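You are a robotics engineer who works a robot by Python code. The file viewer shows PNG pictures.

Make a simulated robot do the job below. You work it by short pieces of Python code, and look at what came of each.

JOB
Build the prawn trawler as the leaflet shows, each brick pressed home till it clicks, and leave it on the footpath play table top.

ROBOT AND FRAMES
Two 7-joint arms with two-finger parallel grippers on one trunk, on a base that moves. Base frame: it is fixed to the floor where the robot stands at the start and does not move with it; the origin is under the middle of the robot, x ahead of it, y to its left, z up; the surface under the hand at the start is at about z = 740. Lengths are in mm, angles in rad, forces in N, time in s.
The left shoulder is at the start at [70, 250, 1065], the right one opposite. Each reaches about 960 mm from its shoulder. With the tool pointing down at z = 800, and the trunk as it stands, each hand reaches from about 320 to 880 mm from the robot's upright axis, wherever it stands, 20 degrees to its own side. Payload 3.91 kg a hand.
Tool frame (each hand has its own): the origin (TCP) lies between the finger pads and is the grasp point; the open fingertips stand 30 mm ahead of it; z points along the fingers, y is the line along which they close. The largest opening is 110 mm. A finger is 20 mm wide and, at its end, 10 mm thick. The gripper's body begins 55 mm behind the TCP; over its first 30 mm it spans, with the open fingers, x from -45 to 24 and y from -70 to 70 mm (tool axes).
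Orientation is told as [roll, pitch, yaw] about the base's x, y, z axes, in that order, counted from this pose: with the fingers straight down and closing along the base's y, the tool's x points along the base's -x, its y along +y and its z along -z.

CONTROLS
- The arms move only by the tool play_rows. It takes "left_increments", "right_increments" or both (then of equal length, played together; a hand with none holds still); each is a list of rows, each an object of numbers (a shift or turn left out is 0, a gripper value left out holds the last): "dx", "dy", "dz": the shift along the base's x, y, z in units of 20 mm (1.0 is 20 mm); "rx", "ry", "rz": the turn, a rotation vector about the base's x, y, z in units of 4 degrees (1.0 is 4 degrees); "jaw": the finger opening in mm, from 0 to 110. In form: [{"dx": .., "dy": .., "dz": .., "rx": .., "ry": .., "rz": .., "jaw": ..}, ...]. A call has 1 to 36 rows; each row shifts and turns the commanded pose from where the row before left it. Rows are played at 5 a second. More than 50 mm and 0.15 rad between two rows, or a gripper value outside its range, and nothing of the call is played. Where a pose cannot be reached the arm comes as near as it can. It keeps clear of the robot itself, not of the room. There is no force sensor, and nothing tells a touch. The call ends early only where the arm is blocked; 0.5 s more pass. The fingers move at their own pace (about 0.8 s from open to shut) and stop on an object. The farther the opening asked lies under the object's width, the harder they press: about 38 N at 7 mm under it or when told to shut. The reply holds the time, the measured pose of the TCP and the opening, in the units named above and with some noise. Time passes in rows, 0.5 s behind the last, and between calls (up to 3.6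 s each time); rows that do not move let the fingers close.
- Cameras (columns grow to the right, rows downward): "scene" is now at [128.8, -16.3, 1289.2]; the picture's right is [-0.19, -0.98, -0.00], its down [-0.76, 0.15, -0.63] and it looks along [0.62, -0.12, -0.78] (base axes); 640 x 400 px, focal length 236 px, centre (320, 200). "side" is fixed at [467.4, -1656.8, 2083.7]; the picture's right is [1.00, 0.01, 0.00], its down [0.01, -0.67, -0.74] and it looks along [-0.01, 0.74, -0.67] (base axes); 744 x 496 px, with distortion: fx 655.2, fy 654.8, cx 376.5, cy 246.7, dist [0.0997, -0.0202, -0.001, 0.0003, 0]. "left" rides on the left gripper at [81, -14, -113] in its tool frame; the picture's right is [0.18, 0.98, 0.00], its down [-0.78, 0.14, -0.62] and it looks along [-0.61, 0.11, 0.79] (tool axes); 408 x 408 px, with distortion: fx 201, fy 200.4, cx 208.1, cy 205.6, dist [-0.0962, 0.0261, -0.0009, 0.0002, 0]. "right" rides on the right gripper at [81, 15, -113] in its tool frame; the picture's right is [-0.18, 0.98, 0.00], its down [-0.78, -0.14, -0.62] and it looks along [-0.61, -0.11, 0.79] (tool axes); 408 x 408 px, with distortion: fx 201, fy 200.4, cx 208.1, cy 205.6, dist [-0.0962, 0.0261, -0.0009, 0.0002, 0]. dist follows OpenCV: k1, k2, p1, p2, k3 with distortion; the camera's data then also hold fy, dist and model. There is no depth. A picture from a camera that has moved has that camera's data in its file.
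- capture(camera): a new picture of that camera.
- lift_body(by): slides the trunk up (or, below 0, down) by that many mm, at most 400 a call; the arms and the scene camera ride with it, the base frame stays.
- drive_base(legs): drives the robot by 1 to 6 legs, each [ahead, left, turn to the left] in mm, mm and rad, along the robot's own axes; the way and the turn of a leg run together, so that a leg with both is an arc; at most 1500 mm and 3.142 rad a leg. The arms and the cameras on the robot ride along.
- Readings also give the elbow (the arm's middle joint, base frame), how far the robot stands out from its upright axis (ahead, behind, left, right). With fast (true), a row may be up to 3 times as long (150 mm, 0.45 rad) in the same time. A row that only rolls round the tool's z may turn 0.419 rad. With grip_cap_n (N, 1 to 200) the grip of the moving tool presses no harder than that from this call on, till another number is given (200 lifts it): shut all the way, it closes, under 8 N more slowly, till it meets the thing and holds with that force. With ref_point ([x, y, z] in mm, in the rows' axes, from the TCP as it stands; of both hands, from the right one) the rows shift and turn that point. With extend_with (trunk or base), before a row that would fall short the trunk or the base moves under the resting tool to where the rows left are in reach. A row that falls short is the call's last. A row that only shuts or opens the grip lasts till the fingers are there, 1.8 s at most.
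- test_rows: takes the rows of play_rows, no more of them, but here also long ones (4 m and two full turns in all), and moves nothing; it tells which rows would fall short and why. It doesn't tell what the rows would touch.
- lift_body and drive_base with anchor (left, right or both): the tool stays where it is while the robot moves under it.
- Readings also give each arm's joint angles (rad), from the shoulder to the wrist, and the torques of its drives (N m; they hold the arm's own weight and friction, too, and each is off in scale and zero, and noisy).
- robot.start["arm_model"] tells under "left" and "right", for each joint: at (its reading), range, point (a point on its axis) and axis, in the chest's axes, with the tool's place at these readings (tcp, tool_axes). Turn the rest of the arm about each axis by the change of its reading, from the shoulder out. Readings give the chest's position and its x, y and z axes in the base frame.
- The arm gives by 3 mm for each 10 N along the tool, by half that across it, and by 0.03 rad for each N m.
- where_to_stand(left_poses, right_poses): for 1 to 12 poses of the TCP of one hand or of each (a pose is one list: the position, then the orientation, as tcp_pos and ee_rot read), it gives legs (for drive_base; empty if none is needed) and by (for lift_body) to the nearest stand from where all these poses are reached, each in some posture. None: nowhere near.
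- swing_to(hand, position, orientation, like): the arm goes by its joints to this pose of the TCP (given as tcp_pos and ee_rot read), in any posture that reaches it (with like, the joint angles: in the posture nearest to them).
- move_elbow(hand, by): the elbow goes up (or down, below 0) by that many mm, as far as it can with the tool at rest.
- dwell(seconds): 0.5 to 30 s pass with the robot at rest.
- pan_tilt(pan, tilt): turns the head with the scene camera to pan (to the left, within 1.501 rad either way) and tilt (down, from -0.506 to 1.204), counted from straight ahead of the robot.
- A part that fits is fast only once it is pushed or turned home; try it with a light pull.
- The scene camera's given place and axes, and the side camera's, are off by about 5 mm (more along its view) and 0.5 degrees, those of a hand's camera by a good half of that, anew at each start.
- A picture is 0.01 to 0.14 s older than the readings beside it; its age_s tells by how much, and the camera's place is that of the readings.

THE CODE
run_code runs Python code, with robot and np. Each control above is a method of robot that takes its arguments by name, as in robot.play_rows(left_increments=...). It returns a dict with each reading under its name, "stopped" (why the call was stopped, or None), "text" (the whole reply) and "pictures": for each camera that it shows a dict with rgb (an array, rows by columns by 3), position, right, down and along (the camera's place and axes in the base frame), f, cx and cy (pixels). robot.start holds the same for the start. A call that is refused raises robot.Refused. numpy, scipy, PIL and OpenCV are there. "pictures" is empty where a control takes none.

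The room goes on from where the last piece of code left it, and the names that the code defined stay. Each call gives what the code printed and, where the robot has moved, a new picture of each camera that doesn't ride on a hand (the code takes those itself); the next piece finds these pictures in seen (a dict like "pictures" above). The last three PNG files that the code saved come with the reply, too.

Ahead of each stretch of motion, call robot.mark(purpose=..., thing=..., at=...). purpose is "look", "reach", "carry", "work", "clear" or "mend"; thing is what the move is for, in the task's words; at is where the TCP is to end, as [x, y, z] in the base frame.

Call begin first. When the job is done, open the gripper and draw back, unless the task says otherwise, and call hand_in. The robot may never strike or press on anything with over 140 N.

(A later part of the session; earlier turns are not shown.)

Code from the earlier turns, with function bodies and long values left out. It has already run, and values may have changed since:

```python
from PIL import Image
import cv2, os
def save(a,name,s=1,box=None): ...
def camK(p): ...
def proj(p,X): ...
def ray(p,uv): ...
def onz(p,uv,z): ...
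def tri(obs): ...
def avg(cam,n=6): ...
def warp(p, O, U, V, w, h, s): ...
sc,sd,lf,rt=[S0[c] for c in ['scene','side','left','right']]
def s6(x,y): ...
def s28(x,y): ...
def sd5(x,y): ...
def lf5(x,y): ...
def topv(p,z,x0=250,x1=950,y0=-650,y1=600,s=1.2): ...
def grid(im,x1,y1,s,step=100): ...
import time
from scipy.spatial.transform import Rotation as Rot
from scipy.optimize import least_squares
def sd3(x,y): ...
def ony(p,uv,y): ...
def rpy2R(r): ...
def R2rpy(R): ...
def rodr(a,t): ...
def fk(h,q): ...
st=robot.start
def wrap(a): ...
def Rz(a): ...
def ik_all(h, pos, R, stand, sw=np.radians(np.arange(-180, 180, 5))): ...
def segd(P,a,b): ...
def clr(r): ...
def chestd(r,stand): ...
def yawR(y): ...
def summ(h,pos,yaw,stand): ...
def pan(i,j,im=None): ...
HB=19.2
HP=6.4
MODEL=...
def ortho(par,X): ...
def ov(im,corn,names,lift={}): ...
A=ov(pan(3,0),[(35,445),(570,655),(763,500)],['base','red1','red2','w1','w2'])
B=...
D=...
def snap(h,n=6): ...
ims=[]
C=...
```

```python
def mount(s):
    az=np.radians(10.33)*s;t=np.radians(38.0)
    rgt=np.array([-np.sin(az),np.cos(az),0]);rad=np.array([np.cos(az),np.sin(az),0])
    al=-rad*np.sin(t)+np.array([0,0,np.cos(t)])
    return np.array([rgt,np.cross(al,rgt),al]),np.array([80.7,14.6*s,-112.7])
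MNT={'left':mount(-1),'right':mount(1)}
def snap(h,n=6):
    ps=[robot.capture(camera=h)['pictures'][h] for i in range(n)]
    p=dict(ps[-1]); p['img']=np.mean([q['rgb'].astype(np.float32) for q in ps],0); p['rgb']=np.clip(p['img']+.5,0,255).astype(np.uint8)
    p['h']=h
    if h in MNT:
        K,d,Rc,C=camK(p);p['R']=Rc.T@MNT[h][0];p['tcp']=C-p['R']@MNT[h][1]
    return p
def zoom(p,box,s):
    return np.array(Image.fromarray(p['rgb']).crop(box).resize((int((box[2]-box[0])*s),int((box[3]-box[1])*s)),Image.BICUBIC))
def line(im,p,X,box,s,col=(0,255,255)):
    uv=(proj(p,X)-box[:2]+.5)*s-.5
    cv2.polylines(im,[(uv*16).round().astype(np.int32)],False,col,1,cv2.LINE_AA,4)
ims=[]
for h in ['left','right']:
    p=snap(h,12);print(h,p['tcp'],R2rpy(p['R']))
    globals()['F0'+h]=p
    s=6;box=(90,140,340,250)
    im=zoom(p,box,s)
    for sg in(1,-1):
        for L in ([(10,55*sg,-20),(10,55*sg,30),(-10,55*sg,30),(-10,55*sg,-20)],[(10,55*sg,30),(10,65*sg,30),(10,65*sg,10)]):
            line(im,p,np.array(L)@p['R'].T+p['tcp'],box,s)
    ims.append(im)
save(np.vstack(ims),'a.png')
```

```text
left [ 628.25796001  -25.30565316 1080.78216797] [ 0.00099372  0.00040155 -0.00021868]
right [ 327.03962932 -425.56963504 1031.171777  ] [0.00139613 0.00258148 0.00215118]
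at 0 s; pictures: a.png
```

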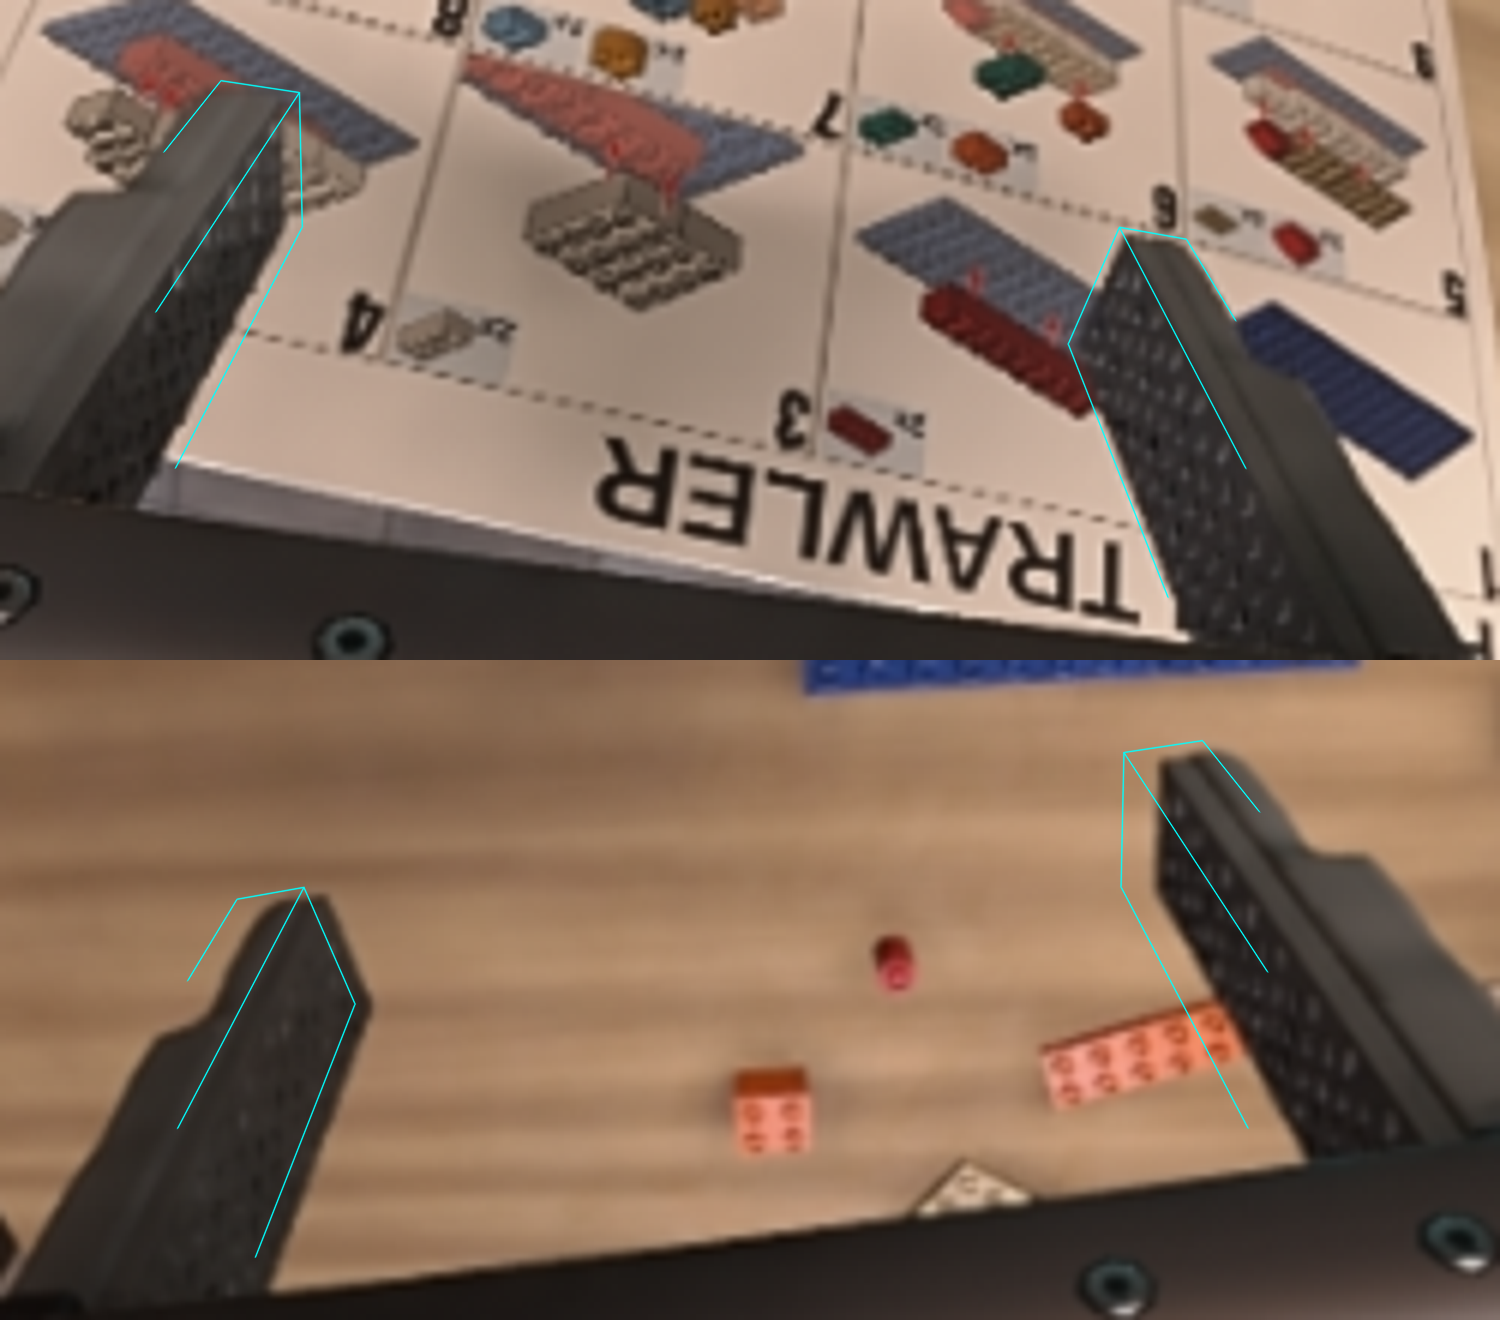

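```python
CMD={h:np.r_[st[h+'_tcp_pos'],0.] for h in['left','right']}   # x,y,z,yaw as commanded
LAST={'r':st}
LOG=[]
def curve(a,wps,rad=45):
    P=[np.array(a,float)]+[np.array(w,float) for w in wps]
    def met(d,v=1): return max(np.linalg.norm(d[:3]),abs(d[3])*320)
    out=[P[0]]
    for i in range(1,len(P)-1):
        d0=P[i-1]-P[i];d1=P[i+1]-P[i]
        f0=min(.5 if i>1 else .7,rad/max(met(d0),1e-6));f1=min(.5 if i<len(P)-2 else .7,rad/max(met(d1),1e-6))
        A=P[i]+d0*f0;B=P[i]+d1*f1
        out+=list(np.linspace(out[-1],A,20)[1:])
        out+=[(1-t)**2*A+2*t*(1-t)*P[i]+t*t*B for t in np.linspace(0,1,16)[1:]]
    out+=list(np.linspace(out[-1],P[-1],20)[1:])
    return np.array(out)
def timed(C,v=44,w=.135,ramp=2.5,N=None):
    d=np.diff(C,axis=0);ds=np.maximum(np.linalg.norm(d[:,:3],axis=1)/v,np.abs(d[:,3])/w)+1e-9
    s=np.r_[0,np.cumsum(ds)];L=s[-1]
    n=int(np.ceil(L+ramp if L>ramp else 2*np.sqrt(L*ramp)));n=max(n,1)
    if N: n=max(n,N)
    t=np.linspace(0,n,n*20+1);vel=np.minimum(1,np.minimum(t,n-t)/min(ramp,n/2));S=np.r_[0,np.cumsum((vel[1:]+vel[:-1])/2)];S=S[::20]/S[-1]*L
    return np.stack([np.interp(S,s,C[:,k]) for k in range(4)],1)
def torows(T):
    d=np.diff(T,axis=0)
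    return [dict(dx=float(a[0]/20),dy=float(a[1]/20),dz=float(a[2]/20),rz=float(np.degrees(a[3])/4)) for a in d]
def plan(h,wps,jaw=None,jaw_at=0,v=44,rad=45,N=None,wait=0,start=None):
    rows=[dict(dx=0.) for i in range(wait)]+torows(timed(curve(CMD[h] if start is None else start,wps,rad),v,N=N))
    if jaw is not None: rows[min(jaw_at,len(rows)-1)]['jaw']=float(jaw)
    return rows
def status(r):
    for h in['left','right']:
        print(h,'tcp',r[h+'_tcp_pos'],'err',(np.array(r[h+'_tcp_pos'])-CMD[h][:3]).round(1),'rot',r[h+'_ee_rot'],'w',r[h+'_width'],'q',np.round(r[h+'_joint angles'],2),'elb',np.round(r[h+'_elbow']))
    print('t',r['clock'],'chest',r['chest position'],'base',r['robot x, y, heading'],'stopped',r['stopped'])
def play(left=None,right=None,quiet=False,**kw):
    R={h:list(x) for h,x in(('left',left),('right',right)) if x}
    n=max(len(x) for x in R.values())
    for h in R: R[h]+=[dict(dx=0.) for i in range(n-len(R[h]))]
    for i in range(0,n,36):
        r=robot.play_rows(**{h+'_increments':R[h][i:i+36] for h in R},**kw)
        for h in R:
            for a in R[h][i:i+36]: CMD[h]=CMD[h]+[a.get('dx',0)*20,a.get('dy',0)*20,a.get('dz',0)*20,np.radians(a.get('rz',0)*4)]
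        LAST['r']=r;LOG.append(({h:CMD[h].copy() for h in CMD},{k:v for k,v in r.items() if k!='pictures'}))
        if r['stopped']:
            print(r['text']);raise RuntimeError('stopped')
    if not quiet: status(r)
    return r
def test(left=None,right=None):
    R={h:list(x) for h,x in(('left',left),('right',right)) if x}
    n=max(len(x) for x in R.values())
    for h in R:
        R[h]+=[dict(dx=0.) for i in range(n-len(R[h]))]
        k=int(np.ceil(n/36))
        R[h]=[{key:sum(a.get(key,0) for a in R[h][i:i+k]) for key in('dx','dy','dz','rz')} for i in range(0,n,k)]
    return robot.test_rows(**{h+'_increments':R[h] for h in R})['text']
def showq(h,pos,yaw,stand,sws=(50,70,90)):
    for r in ik_all(h,pos,yawR(yaw),stand,np.radians(sws)):
        if r['q'][5]<0: print('  ',h,pos,round(yaw,2),round(np.degrees(r['sw'])),r['q'].round(2),'E',r['E'].round(),'chest',round(chestd(r,stand)),'leaf',round(clr(r)))
for y in(1.65,-1.49):
    showq('right',(445,-125,775),y,(0,0,0,1066));showq('right',(365,-275,780),y-.18,(0,0,0,1066))
```

```text
right (445, -125, 775) 1.65 50 [ 2.02  0.42 -2.39  2.13  1.63 -0.84 -0.13] E [ 410. -400. 1211.] chest 150 leaf 218
   right (445, -125, 775) 1.65 70 [ 1.75  0.6  -2.07  2.13  1.48 -1.15 -0.14] E [ 405. -461. 1116.] chest 171 leaf 218
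   right (445, -125, 775) 1.65 90 [ 1.4   0.69 -1.67  2.13  1.35 -1.47 -0.19] E [ 385. -488. 1008.] chest 179 leaf 218
   right (365, -275, 780) 1.47 50 [-0.91  2.31  0.41  2.41  1.4  -0.83 -0.08] E [ 297. -539. 1221.] chest 192 leaf 301
   right (365, -275, 780) 1.47 70 [ 1.92  1.09 -2.32  2.41  1.35 -1.16 -0.16] E [ 260. -597. 1120.] chest 214 leaf 301
   right (365, -275, 780) 1.47 90 [ 1.2   1.2  -1.5   2.41  1.27 -1.49 -0.24] E [ 222. -615. 1006.] chest 221 leaf 301
   right (445, -125, 775) -1.49 70 [ 1.75  0.6  -2.07  2.13  1.48 -1.15  3.  ] E [ 405. -461. 1116.] chest 171 leaf 218
   right (445, -125, 775) -1.49 90 [ 1.4   0.69 -1.67  2.13  1.35 -1.47  2.95] E [ 385. -488. 1008.] chest 179 leaf 218
   right (365, -275, 780) -1.67 70 [ 1.92  1.09 -2.32  2.41  1.35 -1.16  2.98] E [ 260. -597. 1120.] chest 214 leaf 301
   right (365, -275, 780) -1.67 90 [ 1.2   1.2  -1.5   2.41  1.27 -1.49  2.9 ] E [ 222. -615. 1006.] chest 221 leaf 301
at 0 s; pictures: none, as the robot has not moved
```

```python
print(test(right=plan('right',[(380,-290,930,1.0),(445,-125,840,1.65)])))
print(test(right=plan('right',[(380,-290,930,1.0),(445,-125,840,1.65),(445,-125,775,1.65)])))
print(test(right=plan('right',[(380,-290,930,1.0),(445,-125,840,1.65),(500,-10,800,1.65),(400,-100,1000,1.0),(600,50,1000,1.0)])))
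q0=np.array(st['right_joint angles'])
for tgt,yaw in [((385,-275,900),1.3),((445,-125,840),1.65)]:
    r=[r for r in ik_all('right',tgt,yawR(yaw),(0,0,0,1066),np.radians([75])) if r['q'][5]<0 and r['q'][1]<1.57][0]
    print(r['q'].round(2))
    for t in np.linspace(0,1,7):
        p,R,pts,_=fk('right',q0+(r['q']-q0)*t);print('  ',(p+[0,0,1066]).round(),R2rpy(R).round(2),(pts[3]+[0,0,1066]).round())
```

```text
every row is in reach
every row is in reach
right hand would fall short: row 24, 25, 26, 27, 28 (row 24: the arm would meet the other arm; short by 33.0 mm and 0.0 rad; the last pose is in reach with the trunk moved by 200.0 mm; with extend_with the robot looks for a place from which the rows are in reach)
[ 2.21  1.11 -2.21  2.4   1.72 -1.34 -0.12]
   [ 324. -425. 1032.] [ 0. -0.  0.] [  -6. -591. 1260.]
   [ 324. -426.  989.] [ 0.17 -0.06  0.09] [ -16. -623. 1180.]
   [ 339. -395.  950.] [ 0.28 -0.13  0.26] [  13. -643. 1112.]
   [ 357. -347.  925.] [ 0.31 -0.19  0.5 ] [  69. -650. 1072.]
   [ 371. -300.  910.] [ 0.25 -0.22  0.79] [ 136. -644. 1070.]
   [ 378. -271.  902.] [ 0.13 -0.16  1.07] [ 195. -627. 1105.]
   [ 385. -274.  901.] [-0.   0.   1.3] [ 229. -600. 1171.]
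[ 1.79  0.65 -1.92  2.16  1.6  -1.3  -0.17]
   [ 324. -425. 1032.] [ 0. -0.  0.] [  -6. -591. 1260.]
   [ 346. -419.  979.] [ 0.2  -0.07  0.12] [  11. -633. 1164.]
   [ 379. -375.  930.] [ 0.34 -0.15  0.32] [  68. -649. 1084.]
   [ 411. -302.  897.] [ 0.37 -0.23  0.6 ] [ 153. -639. 1035.]
   [ 431. -222.  875.] [ 0.3  -0.27  0.94] [ 248. -605. 1029.]
   [ 437. -157.  858.] [ 0.15 -0.2   1.31] [ 333. -550. 1063.]
   [ 445. -124.  841.] [-0.    0.    1.65] [ 391. -477. 1131.]
at 0 s; pictures: scene, side
```

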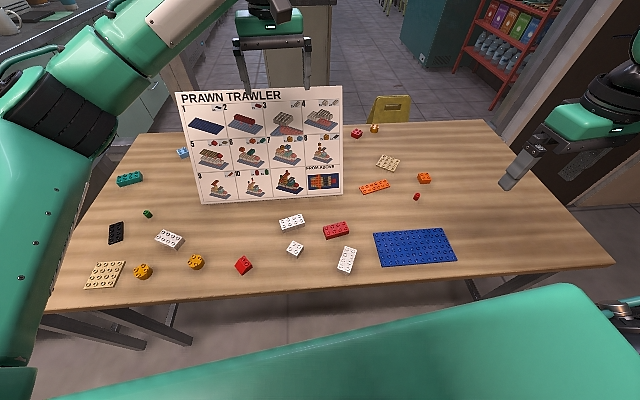

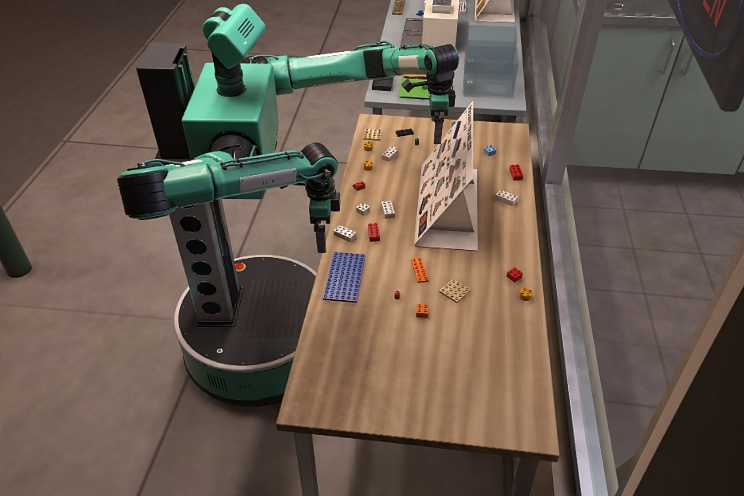

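```python
robot.mark(purpose='reach',thing='red 2x4 brick',at=[445,-125,775])
tg=(385,-275,900)
r0=[r for r in ik_all('right',tg,yawR(1.3),(0,0,0,1066),np.radians([78])) if r['q'][5]<0 and r['q'][1]<1.57][0]
r=robot.swing_to(hand='right',position=list(tg),orientation=[0,0,1.3],like=[float(x) for x in r0['q']])
CMD['right']=np.r_[tg,1.3];LAST['r']=r;status(r)
R1=snap('right');print(R1['tcp'],R2rpy(R1['R']))
save(R1['rgb'],'a.png',3)
```

```text
left tcp [628.0, -26.2, 1080.6] err [ 0.1 -0.2  0. ] rot [0.002, 0.001, 0.0] w 109.9 q [ 1.68  0.1  -1.16  1.22  1.53 -2.01  1.14] elb [ 468.  272. 1111.]
right tcp [384.6, -275.7, 900.5] err [-0.4 -0.7  0.5] rot [0.005, 0.001, 1.3] w 109.8 q [ 2.06  1.16 -2.02  2.4   1.7  -1.43 -0.1 ] elb [ 232. -608. 1140.]
t 4.8 chest [2.3, -0.5, 1067.0] base [0.8, -1.8, 0.005] stopped None
[ 384.35154452 -274.40197333  901.03986142] [5.89567386e-03 9.42639732e-04 1.29911575e+00]
at 5 s; pictures: scene, side, a.png
```

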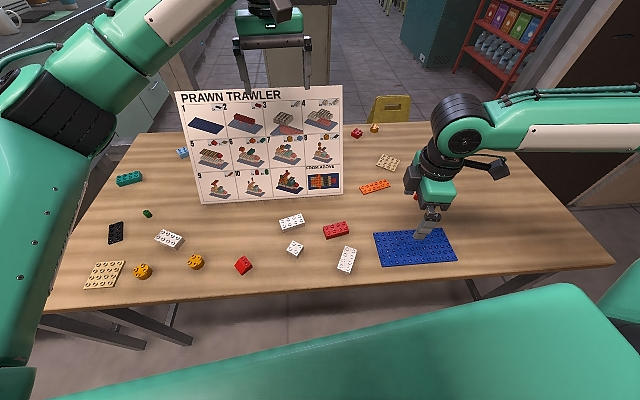

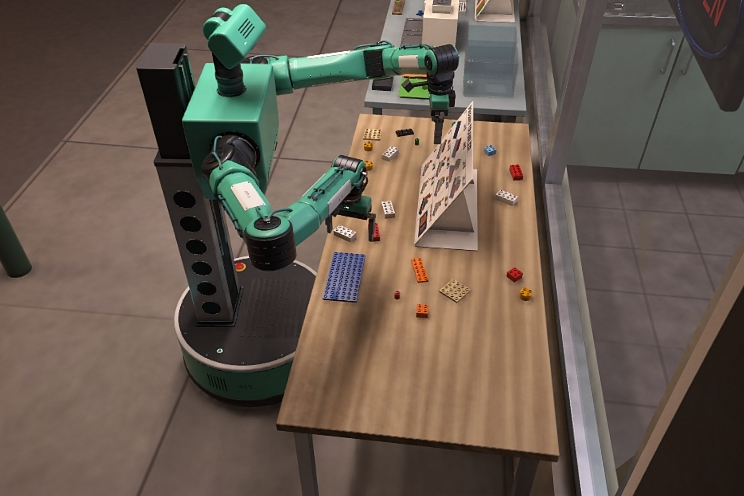

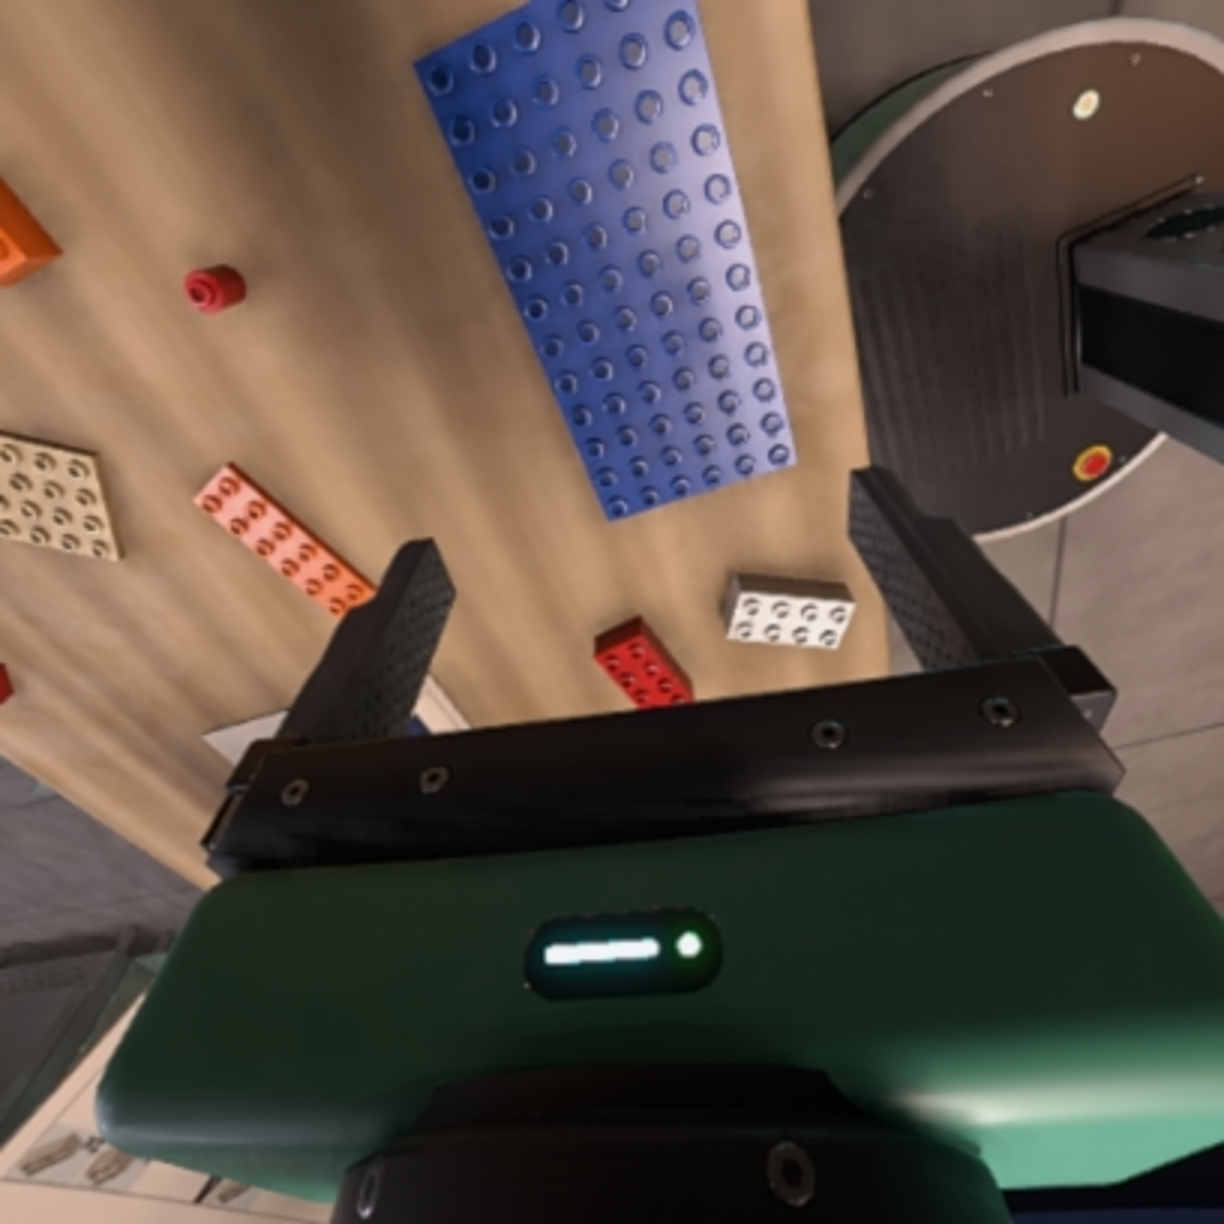

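```python
src=r'''
import numpy as np, cv2, scipy.sparse as sp, scipy.sparse.linalg as spl
G=dict(ro=4.7,ri=3.2,sh=4.4,gap=0.1,floor=0.0,lip=3.2,sig=0.8,pitch=16.0)
CAL={'left':np.zeros(6),'right':np.zeros(6)}   # translation (tool), rotvec (tool)
def calcam(p,cal=None):
    if p.get('h') not in CAL: return p
    c=CAL[p['h']] if cal is None else cal
    Rm,tm=MNT[p['h']];Rc=Rm@Rot.from_rotvec(c[3:]).as_matrix().T@p['R'].T
    q=dict(p);q['position']=p['tcp']+p['R']@(tm+c[:3]);q['right'],q['down'],q['along']=Rc
    return q
def part(kind,nu,nv,h,t=(0,0,0),yaw=0.,name=''):
    return dict(kind=kind,nu=nu,nv=nv,h=h,t=np.array(t,float),R=Rz(yaw),name=name)
def placed(pt,R,t):
    q=dict(pt);q['R']=R@pt['R'];q['t']=R@pt['t']+t;return q
def corners(pt,top=0):
    a=pt['nu']*G['pitch']/2;b=pt['nv']*G['pitch']/2
    return np.array([[x,y,z] for z in(0,pt['h']+top) for x,y in((-a,-b),(a,-b),(a,b),(-a,b))])@pt['R'].T+pt['t']
def slab(o,d,lo,hi):
    with np.errstate(all='ignore'):
        t1=(lo-o)/d;t2=(hi-o)/d
    tn=np.minimum(t1,t2);tf=np.maximum(t1,t2)
    return tn.max(1),tf.min(1),tn.argmax(1)
def cyl(ox,oy,dx,dy,r):
    a=dx*dx+dy*dy+1e-12;b=ox*dx+oy*dy;D=b*b-a*(ox*ox+oy*oy-r*r);s=np.sqrt(np.maximum(D,0))
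    return (-b-s)/a,(-b+s)/a,D>0
def abin(x,y,n): return (np.floor((np.arctan2(y,x)/(2*np.pi)+.5)*n).astype(int))%n
def cast(pt,C,D):
    P=G['pitch'];o=pt['R'].T@(C-pt['t']);d=D@pt['R'];h=pt['h'];a=pt['nu']*P/2-G['gap'];b=pt['nv']*P/2-G['gap']
    if pt['kind']=='round':
        t0,t1,ok=cyl(o[0],o[1],d[:,0],d[:,1],a);tt=(h-o[2])/d[:,2];tb=-o[2]/d[:,2]
        tn=np.maximum(t0,tt);hit=ok&(tn<np.minimum(t1,tb))
        lab=np.where(tt>t0,0,30+abin(o[0]+tn*d[:,0],o[1]+tn*d[:,1],20))
    else:
        tn,tf,ax=slab(o,d,np.array([-a,-b,0]),np.array([a,b,h]))
        lab=np.where(ax==2,0,1+ax*2+(d[np.arange(len(d)),ax]<0))
        if pt['kind']=='slope':
            n=np.array([(h-G['lip'])/a,0,1.]);dn=d@n;ts=(h-o@n)/dn
            m=(dn<0)&(ts>tn);tn=np.where(m,ts,tn);lab=np.where(m,7,lab);tf=np.where(dn>0,np.minimum(tf,ts),tf)
        hit=tn<tf
    T=np.where(hit,tn,np.inf)
    sh=G['sh'];tt=(h+sh-o[2])/d[:,2];tb=(h-o[2])/d[:,2];tm=(tt+tb)/2
    nu=pt['nu'];nv=pt['nv']
    i=np.clip(np.floor((o[0]+tm*d[:,0])/P+nu/2),0,0 if pt['kind']=='slope' else nu-1);j=np.clip(np.floor((o[1]+tm*d[:,1])/P+nv/2),0,nv-1)
    ox=o[0]-(i+.5-nu/2)*P;oy=o[1]-(j+.5-nv/2)*P
    t0,t1,ok=cyl(ox,oy,d[:,0],d[:,1],G['ro']);tn=np.maximum(t0,tt);hs=ok&(tn<np.minimum(t1,tb))
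    ls=np.where(tt>=t0,5,8+abin(ox+tn*d[:,0],oy+tn*d[:,1],10))
    u0,u1,ok=cyl(ox,oy,d[:,0],d[:,1],G['ri']);inn=ok&(u0<tt)&(u1>tt);tfl=(h+G['floor']-o[2])/d[:,2]
    ls=np.where(inn,np.where(u1<tfl,18+abin(ox+u1*d[:,0],oy+u1*d[:,1],10),6),ls);tn=np.where(inn,np.minimum(u1,np.minimum(tfl,tb-.01)),tn)
    m=hs&(tn<T)
    return np.where(m,tn,T),np.where(m,ls,lab)
_RC={}
def raygrid(p,ss):
    key=(p['f'],p['cx'],ss)
    if key not in _RC:
        H,W=p['rgb'].shape[:2];K,d,R,C=camK(p)
        jj,ii=np.meshgrid((np.arange(W*ss)+.5)/ss-.5,(np.arange(H*ss)+.5)/ss-.5)
        n=cv2.undistortPointsIter(np.stack([jj,ii],-1).reshape(-1,1,2),K,d,None,None,(1,12,0)).reshape(H*ss,W*ss,2)
        _RC[key]=np.dstack([n,np.ones(n.shape[:2])])
    return _RC[key]
def fingerT(p,C,D,w):
    o=p['R'].T@(C-p['tcp']);d=D@p['R'];T=np.full(len(D),np.inf)
    bx=[([-45,-80,-90],[17,80,-54])]
    for s in(1,-1):
        for x,th,z0,z1 in((10.3,10.3,-60,30.2),(11,16,-60,12)):
            y=sorted([s*(w/2),s*(w/2+th)]);bx.append(([-x,y[0],z0],[x,y[1],z1]))
    for lo,hi in bx:
        tn,tf,_=slab(o,d,np.array(lo),np.array(hi));T=np.where(tn<tf,np.minimum(T,tn),T)
    return T
def render(p,parts,box,ss):
    K,dd,R,C=camK(p);x0,y0,x1,y1=box
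    D=raygrid(p,ss)[y0*ss:y1*ss,x0*ss:x1*ss]@R
    T=np.full(D.shape[:2],np.inf);L=np.full(D.shape[:2],-1)
    for k,pt in enumerate(parts):
        uv=proj(p,corners(pt,G['sh']))
        if uv.min()<-5000: lo=np.array([0,0]);hi=np.array(D.shape[1::-1])
        else: lo=np.maximum(0,((uv.min(0)-4-[x0,y0])*ss).astype(int));hi=np.maximum(0,((uv.max(0)+5-[x0,y0])*ss).astype(int))
        s=(slice(lo[1],hi[1]),slice(lo[0],hi[0]));Ds=D[s]
        if Ds.size==0: continue
        t,l=cast(pt,C,Ds.reshape(-1,3));t=t.reshape(Ds.shape[:2]);l=l.reshape(t.shape)
        m=t<T[s];T[s][m]=t[m];L[s][m]=l[m]+50*k
    return T,L,D,C
def blurM(n,ss,sig):
    x=(np.arange(n*ss)+.5)/ss-.5;M=np.exp(-.5*((x[None]-np.arange(n)[:,None])/sig)**2);M[M<.02]=0
    return sp.csr_matrix(M/M.sum(1,keepdims=True))
def linsys(p,parts,grp,ss=3,extra=0.,box=None,marg=4,cell=20,w=None,use=None):
    H,W=p['rgb'].shape[:2]
    use=[k for k in range(len(parts)) if grp[k]>=0] if use is None else use
    if box is None:
        uv=np.vstack([proj(p,corners(parts[k],G['sh'])) for k in use]);m=marg+4+int(2*extra)
        box=(max(0,int(uv[:,0].min())-m),max(0,int(uv[:,1].min())-m),min(W,int(uv[:,0].max())+m),min(H if p.get('h') not in CAL else 256,int(uv[:,1].max())+m))
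    x0,y0,x1,y1=box;w_,h_=x1-x0,y1-y0
    T,L,D,C=render(p,parts,box,ss);c=ss//2
    Tc=T[c::ss,c::ss];Lc=L[c::ss,c::ss];Dc=D[c::ss,c::ss]
    k=2*int(marg+extra)+1
    ok=cv2.dilate(np.isin(Lc//50,use).astype(np.uint8),cv2.getStructuringElement(2,(k,k)))>0
    if p.get('h') in CAL:
        Tf=fingerT(p,C,Dc.reshape(-1,3),p['w'] if w is None else w).reshape(Tc.shape);k=2*int(2+1.5*extra)+1
        ok&=cv2.dilate((Tf<Tc).astype(np.uint8),cv2.getStructuringElement(2,(k,k)))==0
    if 'mask' in p: ok&=p['mask'][y0:y1,x0:x1]
    ok[:2]=ok[-2:]=False;ok[:,:2]=ok[:,-2:]=False
    yy,xx=np.mgrid[:h_*ss,:w_*ss];cs=np.where(L<0,cell*.6,np.where(L%50>=8,cell*2.5,cell))*ss
    gx=(xx+x0*ss)/cs;gy=(yy+y0*ss)/cs;ix=gx.astype(int);iy=gy.astype(int);fx=gx-ix;fy=gy-iy
    keys=np.stack([((L+1)*128+iy+b)*128+ix+a for a in(0,1) for b in(0,1)],-1).ravel()
    vals=np.stack([(fx if a else 1-fx)*(fy if b else 1-fy) for a in(0,1) for b in(0,1)],-1).ravel()
    uk,inv=np.unique(keys,return_inverse=True);n=L.size
    B=sp.csr_matrix((vals,inv,np.arange(0,4*n+1,4)),shape=(n,len(uk)))
    sg=np.hypot(G['sig'],extra)
    A=sp.kron(blurM(h_,ss,sg),sp.identity(w_),'csr')@(sp.kron(sp.identity(h_*ss),blurM(w_,ss,sg),'csr')@B)
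    rows=[]
    for dk in(1,128):
        j=np.searchsorted(uk,uk+dk);j[j>=len(uk)]=0;m=uk[j]==uk+dk;i=np.nonzero(m)[0];j=j[m];r=np.arange(len(i))
        rows.append(sp.csr_matrix((np.r_[np.ones(len(i)),-np.ones(len(i))],(np.r_[r,r],np.r_[i,j])),shape=(len(i),len(uk))))
    Rg=sp.vstack(rows);Rg=Rg.T@Rg*0.7+sp.identity(len(uk))*1e-3
    img=p['img'] if extra==0 else cv2.GaussianBlur(p['img'],(0,0),extra)
    I=img[y0:y1,x0:x1].reshape(-1,3).astype(float);mu=I[ok.ravel()].mean(0);I=I-mu
    wt=ok.ravel().astype(float)
    for it in range(2):
        Aw=A.multiply(wt[:,None]).tocsr();lu=spl.splu((A.T@Aw+Rg).tocsc());col=lu.solve(Aw.T@I);M=A@col;res=I-M
        e=np.linalg.norm(res,axis=1);s0=max(np.median(e[ok.ravel()])*2.5,10)
        if it==0: wt=ok.ravel()/(1+(e/s0)**2)
    Mi=M.reshape(h_,w_,3);gy_,gx_=np.gradient(Mi,axis=(0,1))
    # owner of each pixel: nearest surface close by
    Tb=Tc.copy();Lb=Lc.copy();rr=int(2+extra);Tp=np.pad(Tc,rr,constant_values=np.inf);Lp=np.pad(Lc,rr,constant_values=-1)
    for a in range(2*rr+1):
        for b in range(2*rr+1):
            t=Tp[a:a+h_,b:b+w_];m=t<Tb-5;Tb[m]=t[m];Lb[m]=Lp[a:a+h_,b:b+w_][m]
    X=(C+Dc*np.where(np.isfinite(Tb),Tb,200)[...,None]).reshape(-1,3);own=np.r_[grp,-1][Lb.ravel()//50]
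    u0=proj(p,X);Jx=np.stack([proj(p,X+e_*.05)-u0 for e_ in np.eye(3)],-1)/.05
    JI=-(gx_.reshape(-1,3)[:,:,None]*Jx[:,None,0,:]+gy_.reshape(-1,3)[:,:,None]*Jx[:,None,1,:])  # pixel,colour,xyz
    return dict(A=A,Aw=Aw,lu=lu,wt=wt,res=res,JI=JI,X=X,own=own,box=box,M=Mi+mu,ok=ok,L=L,ss=ss,rms=np.sqrt((wt*e*e).sum()/wt.sum()),cost=(ok.ravel()*np.log1p((e/12)**2)).sum()/ok.sum())
def normal(S,cen):
    J=[]
    for g,c in enumerate(cen):
        m=(S['own']==g)[:,None,None];J+=[S['JI']*m,np.cross((S['X']-c)[:,None,:],S['JI'])*m]
    J=np.concatenate(J,-1);n=J.shape[-1];Jf=J.reshape(len(J),-1)
    Jp=(Jf-S['A']@S['lu'].solve(S['Aw'].T@Jf)).reshape(J.shape);wj=J*S['wt'][:,None,None]
    Hh=wj.reshape(-1,n).T@Jp.reshape(-1,n);b=wj.reshape(-1,n).T@S['res'].ravel();s=S['rms']**2*4
    return (Hh+Hh.T)/2/s,b/s
def fit(p,groups,fixed=(),sched=(2,1,0,0,0),ss=3,cal=True,verb=False,**kw):
    # groups: dict(parts,R,t,sd[6]) ; sd = prior spreads about the first pose (mm, rad; world axes)
    pc=calcam(p) if cal else p;gs=[dict(g) for g in groups];acc=np.zeros(6*len(gs));sd=np.concatenate([g['sd'] for g in gs])+1e-7
    for ex in sched:
        parts=[placed(q,g['R'],g['t']) for g in gs for q in g['parts']]+list(fixed)
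        grp=[i for i,g in enumerate(gs) for q in g['parts']]+[-1]*len(fixed)
        S=linsys(pc,parts,grp,ss=ss if ex==0 else 2,extra=ex,**kw);Hh,b=normal(S,[g['t'] for g in gs])
        Hp=Hh+np.diag(1/sd**2);dx=np.linalg.solve(Hp,b-acc/sd**2);acc+=dx
        for i,g in enumerate(gs): g['t']=g['t']+dx[6*i:6*i+3];g['R']=Rot.from_rotvec(dx[6*i+3:6*i+6]).as_matrix()@g['R']
        if verb: print(ex,round(S['rms'],2),dx.round(3))
    cov=np.linalg.inv(Hp)
    for i,g in enumerate(gs): g['err']=np.sqrt(np.diag(cov))[6*i:6*i+6];g['step']=dx[6*i:6*i+6];g['H']=Hh[6*i:6*i+6,6*i:6*i+6]
    S['p']=pc
    return gs,S
def view(S,s=None,model=True):
    x0,y0,x1,y1=S['box'];s=s or max(2,min(9,int(min((760 if model else 1400)/(x1-x0),1100/(y1-y0)))))
    im=zoom(S['p'],S['box'],s);L=cv2.resize(S['L'].astype(np.float32),im.shape[1::-1],interpolation=cv2.INTER_NEAREST).astype(int)
    f=L%50;f=np.where(f>=30,30,np.where((f>=18)|(f==6),6,np.where(f>=8,0,f)));L=np.where(L<0,-1,L//50*50+f)
    e=np.zeros(L.shape,bool);e[1:]|=L[1:]!=L[:-1];e[:,1:]|=L[:,1:]!=L[:,:-1]
    ok=cv2.resize(S['ok'].astype(np.uint8),im.shape[1::-1],interpolation=cv2.INTER_NEAREST)>0
    o=im.copy();o[e&ok]=(o[e&ok]*.3+np.array([0,255,255])*.7)
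    if not model: return o
    M=cv2.resize(np.clip(S['M'],0,255).astype(np.uint8),im.shape[1::-1],interpolation=cv2.INTER_CUBIC)
    return np.hstack([o,np.where(ok[...,None],M,im//3) if model=='m' else im])
def gyaw(g): return np.arctan2(g['R'][1,0],g['R'][0,0])
def gstr(g): return 't %s yaw %.4f tilt %s err %s step %s'%(g['t'].round(2),gyaw(g),g['R'][:2,2].round(4),g['err'][[0,1,2,5]].round(3),g['step'][[0,1,2,5]].round(3))
'''
open('vis.py','w').write(src);exec(src)
# first calibration of the mounts from the fingertip corners
for h,obs in(('right',[(326,235),(373,343),(1161,103),(1158,228)]),('left',[(283,92),(283,215),(1124,234),(1073,338)])):
    p=globals()['F0'+h];p['w']=110;X=np.array([(10,-55,30),(-10,-55,30),(10,55,30),(-10,55,30)])@p['R'].T+p['tcp']
    uv=(np.array(obs)+.5)/6-.5+[90,140]
    r=least_squares(lambda c:np.r_[(proj(calcam(p,c),X)-uv).ravel()/.6,c[:3]/2.5,c[3:]/.004],np.zeros(6),x_scale=[1,1,1,.01,.01,.01]);CAL[h]=r.x;print(h,r.x.round(4),r.fun[:8].round(1))
R1['w']=110
cs=onz(calcam(R1),np.array([(415,63),(610,521),(796,463)])/3-.33,743);print(cs,np.linalg.norm(cs[0]-cs[1]),np.linalg.norm(cs[2]-cs[1]))
t0=time.time()
cen=(cs[0]+cs[2])/2;ya=np.arctan2(*(cs[0]-cs[1])[1::-1])
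gs,S=fit(R1,[dict(parts=[part('box',12,6,3.2,(0,0,-3.2))],R=Rz(ya),t=cen,sd=[5,5,5,.02,.02,.05])],verb=True)
print(gstr(gs[0]),time.time()-t0);save(view(S,model='m'),'a.png')
```

```text
right [ 9.2600e-02 -3.6770e+00  2.5774e+00  2.3000e-03 -3.0000e-04 -1.0000e-03] [-0.1 -1.1  0.9  1.7 -0.1 -1.7 -0.9  1.3]
left [-1.8257e+00  1.0593e+00  3.2438e+00  7.0000e-04 -1.3000e-03 -1.9000e-03] [ 0.  -1.7  1.1  2.4 -0.3 -2.3 -0.8  1.9]
[[ 402.67528666 -409.77247347  743.        ]
 [ 423.07963583 -219.80328752  743.        ]
 [ 329.35915577 -209.45097985  743.        ]] 191.06184620186056 94.29050141398007
2 5.03 [ 0.477 -0.519  0.     0.014  0.007 -0.001]
1 6.74 [-0.013 -0.05   0.382 -0.005  0.004  0.001]
0 9.49 [-0.03   0.097  0.129 -0.003 -0.001  0.   ]
0 9.46 [-0.007  0.038  0.054 -0.001 -0.     0.   ]
0 9.45 [-0.005  0.015  0.01  -0.     0.    -0.   ]
t [ 366.44 -310.03  743.57] yaw -1.6774 tilt [ 0.0099 -0.0046] err [0.022 0.025 0.088 0.   ] step [-0.005  0.015  0.01  -0.   ] 3.0743911266326904
at 5 s; pictures: a.png
```

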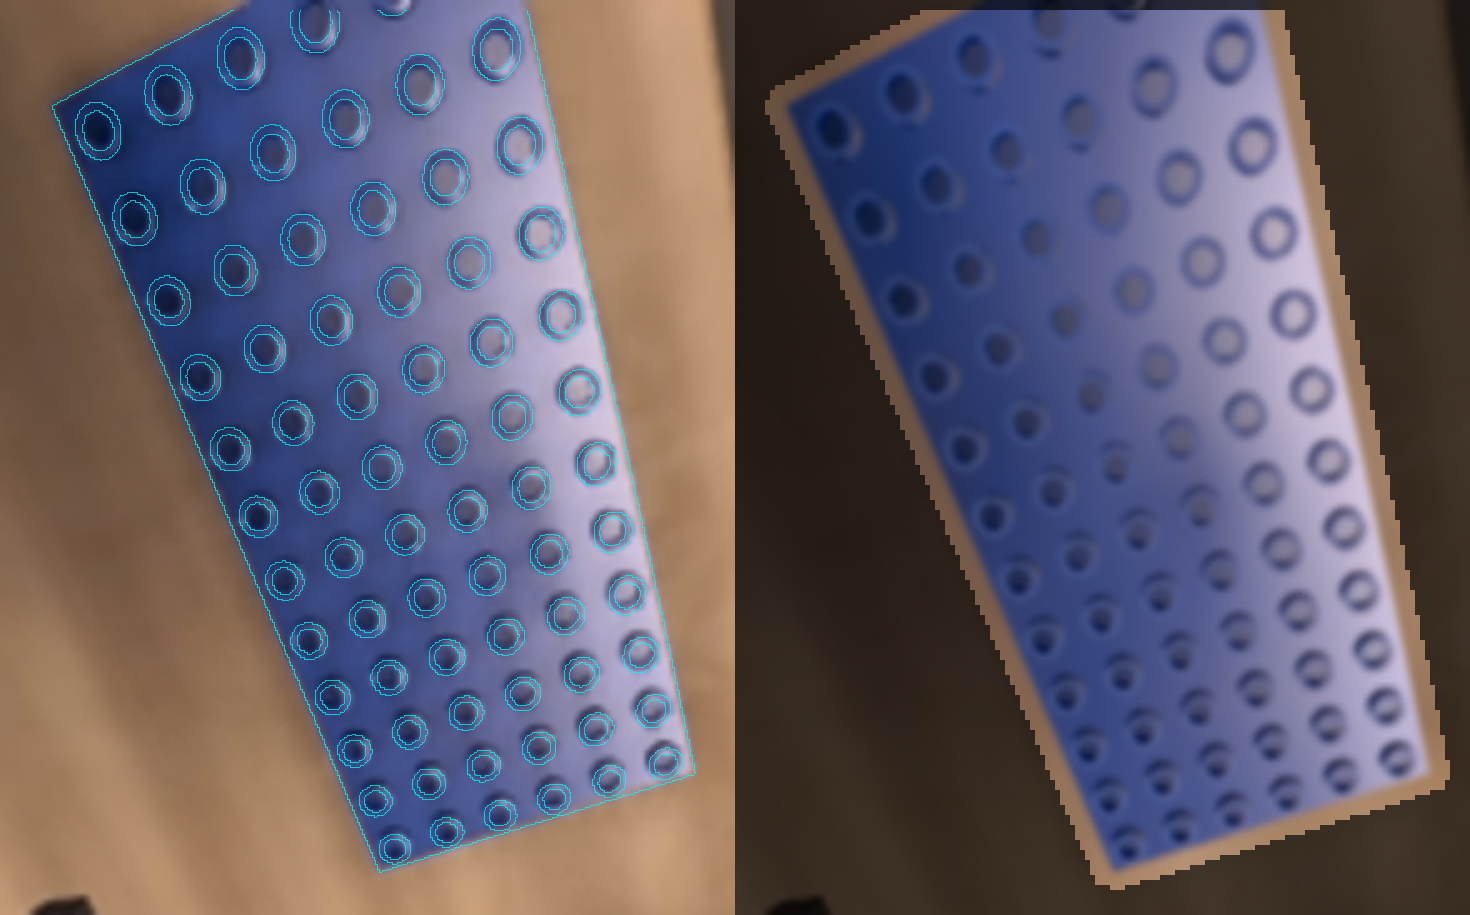

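```python
BASE=gs[0]
ZT=740.
def brick(kind,nu,nv,h): return [part(kind,nu,nv,h)]
def gtab(parts,x,y,yaw,sdz=0.,sdxy=6,sdy=.15): return dict(parts=parts,R=Rz(yaw),t=np.array([x,y,ZT],float),sd=[sdxy,sdxy,sdz,0,0,sdy])
gs,S=fit(R1,[gtab(brick('box',4,2,HB),446,-127,-1.49)],sched=(3,2,1,0,0));print(gstr(gs[0]));a=view(S,6);RED1=gs[0]
gs,S=fit(R1,[gtab(brick('box',4,2,HB),359,-130,-.55)],sched=(3,2,1,0,0));print(gstr(gs[0]));b=view(S,6);WA=gs[0]
def stack(ims):
    W=max(i.shape[1] for i in ims);return np.vstack([np.pad(i,((0,4),(0,W-i.shape[1]),(0,0))) for i in ims])
save(stack([a,b]),'a.png')
```

```text
t [ 447.13 -125.53  740.  ] yaw -1.4695 tilt [-0.  0.] err [0.188 0.193 0.    0.008] step [ 0.047  0.084 -0.    -0.   ]
t [ 359.09 -131.63  740.  ] yaw -0.5713 tilt [-0.  0.] err [0.067 0.058 0.    0.002] step [-0.119  0.085 -0.    -0.   ]
at 5 s; pictures: a.png
```

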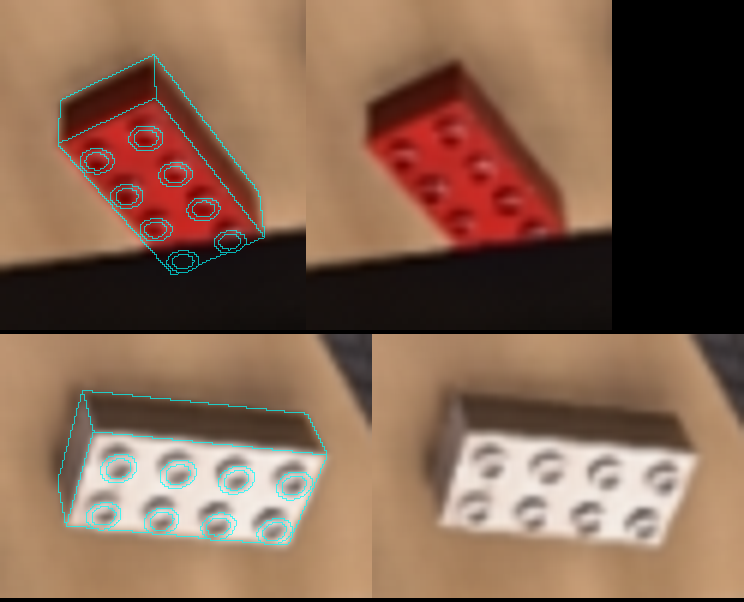

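```python
src=src.replace("[17,80,-54]","[25,80,-54]");_cal={k:v.copy() for k,v in CAL.items()};exec(src);CAL.update(_cal)
def hs(h,n=6):
    p=snap(h,n);p['w']=LAST['r'][h+'_width'];p['cmd']=CMD[h].copy();p['rd']=(np.array(LAST['r'][h+'_tcp_pos']),np.array(LAST['r'][h+'_ee_rot']))
    print('cam-derived tcp',p['tcp'].round(2),R2rpy(p['R']).round(4),'cmd',CMD[h].round(3))
    return p
play(right=plan('right',[(435,-150,865,1.62),(447,-125.5,822,1.672)],jaw=54))
R2=hs('right')
gs,S=fit(R2,[gtab(brick('box',4,2,HB),447,-125.5,-1.47,sdz=3)],sched=(2,1,0,0,0));print(gstr(gs[0]))
save(R2['rgb'],'a.png',3);save(view(S),'b.png')
```

```text
left tcp [627.9, -25.8, 1080.7] err [0.  0.2 0.1] rot [0.002, 0.001, 0.0] w 109.9 q [ 1.68  0.1  -1.16  1.23  1.53 -2.    1.14] elb [ 468.  272. 1111.]
right tcp [446.4, -124.9, 821.6] err [-0.6  0.6 -0.4] rot [-0.001, 0.007, 1.675] w 54.0 q [ 1.81  0.63 -2.    2.16  1.57 -1.23 -0.18] elb [ 398. -472. 1138.]
t 6.6 chest [3.0, -0.5, 1067.1] base [0.8, -1.8, 0.005] stopped None
cam-derived tcp [ 446.94 -124.81  821.12] [0.     0.0035 1.6753] cmd [ 447.    -125.5    822.       1.672]
t [ 448.87 -122.14  736.3 ] yaw -1.4645 tilt [ 0. -0.] err [0.035 0.096 0.223 0.001] step [-0.007 -0.003  0.055  0.   ]
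at 7 s; pictures: scene, side, a.png, b.png
```

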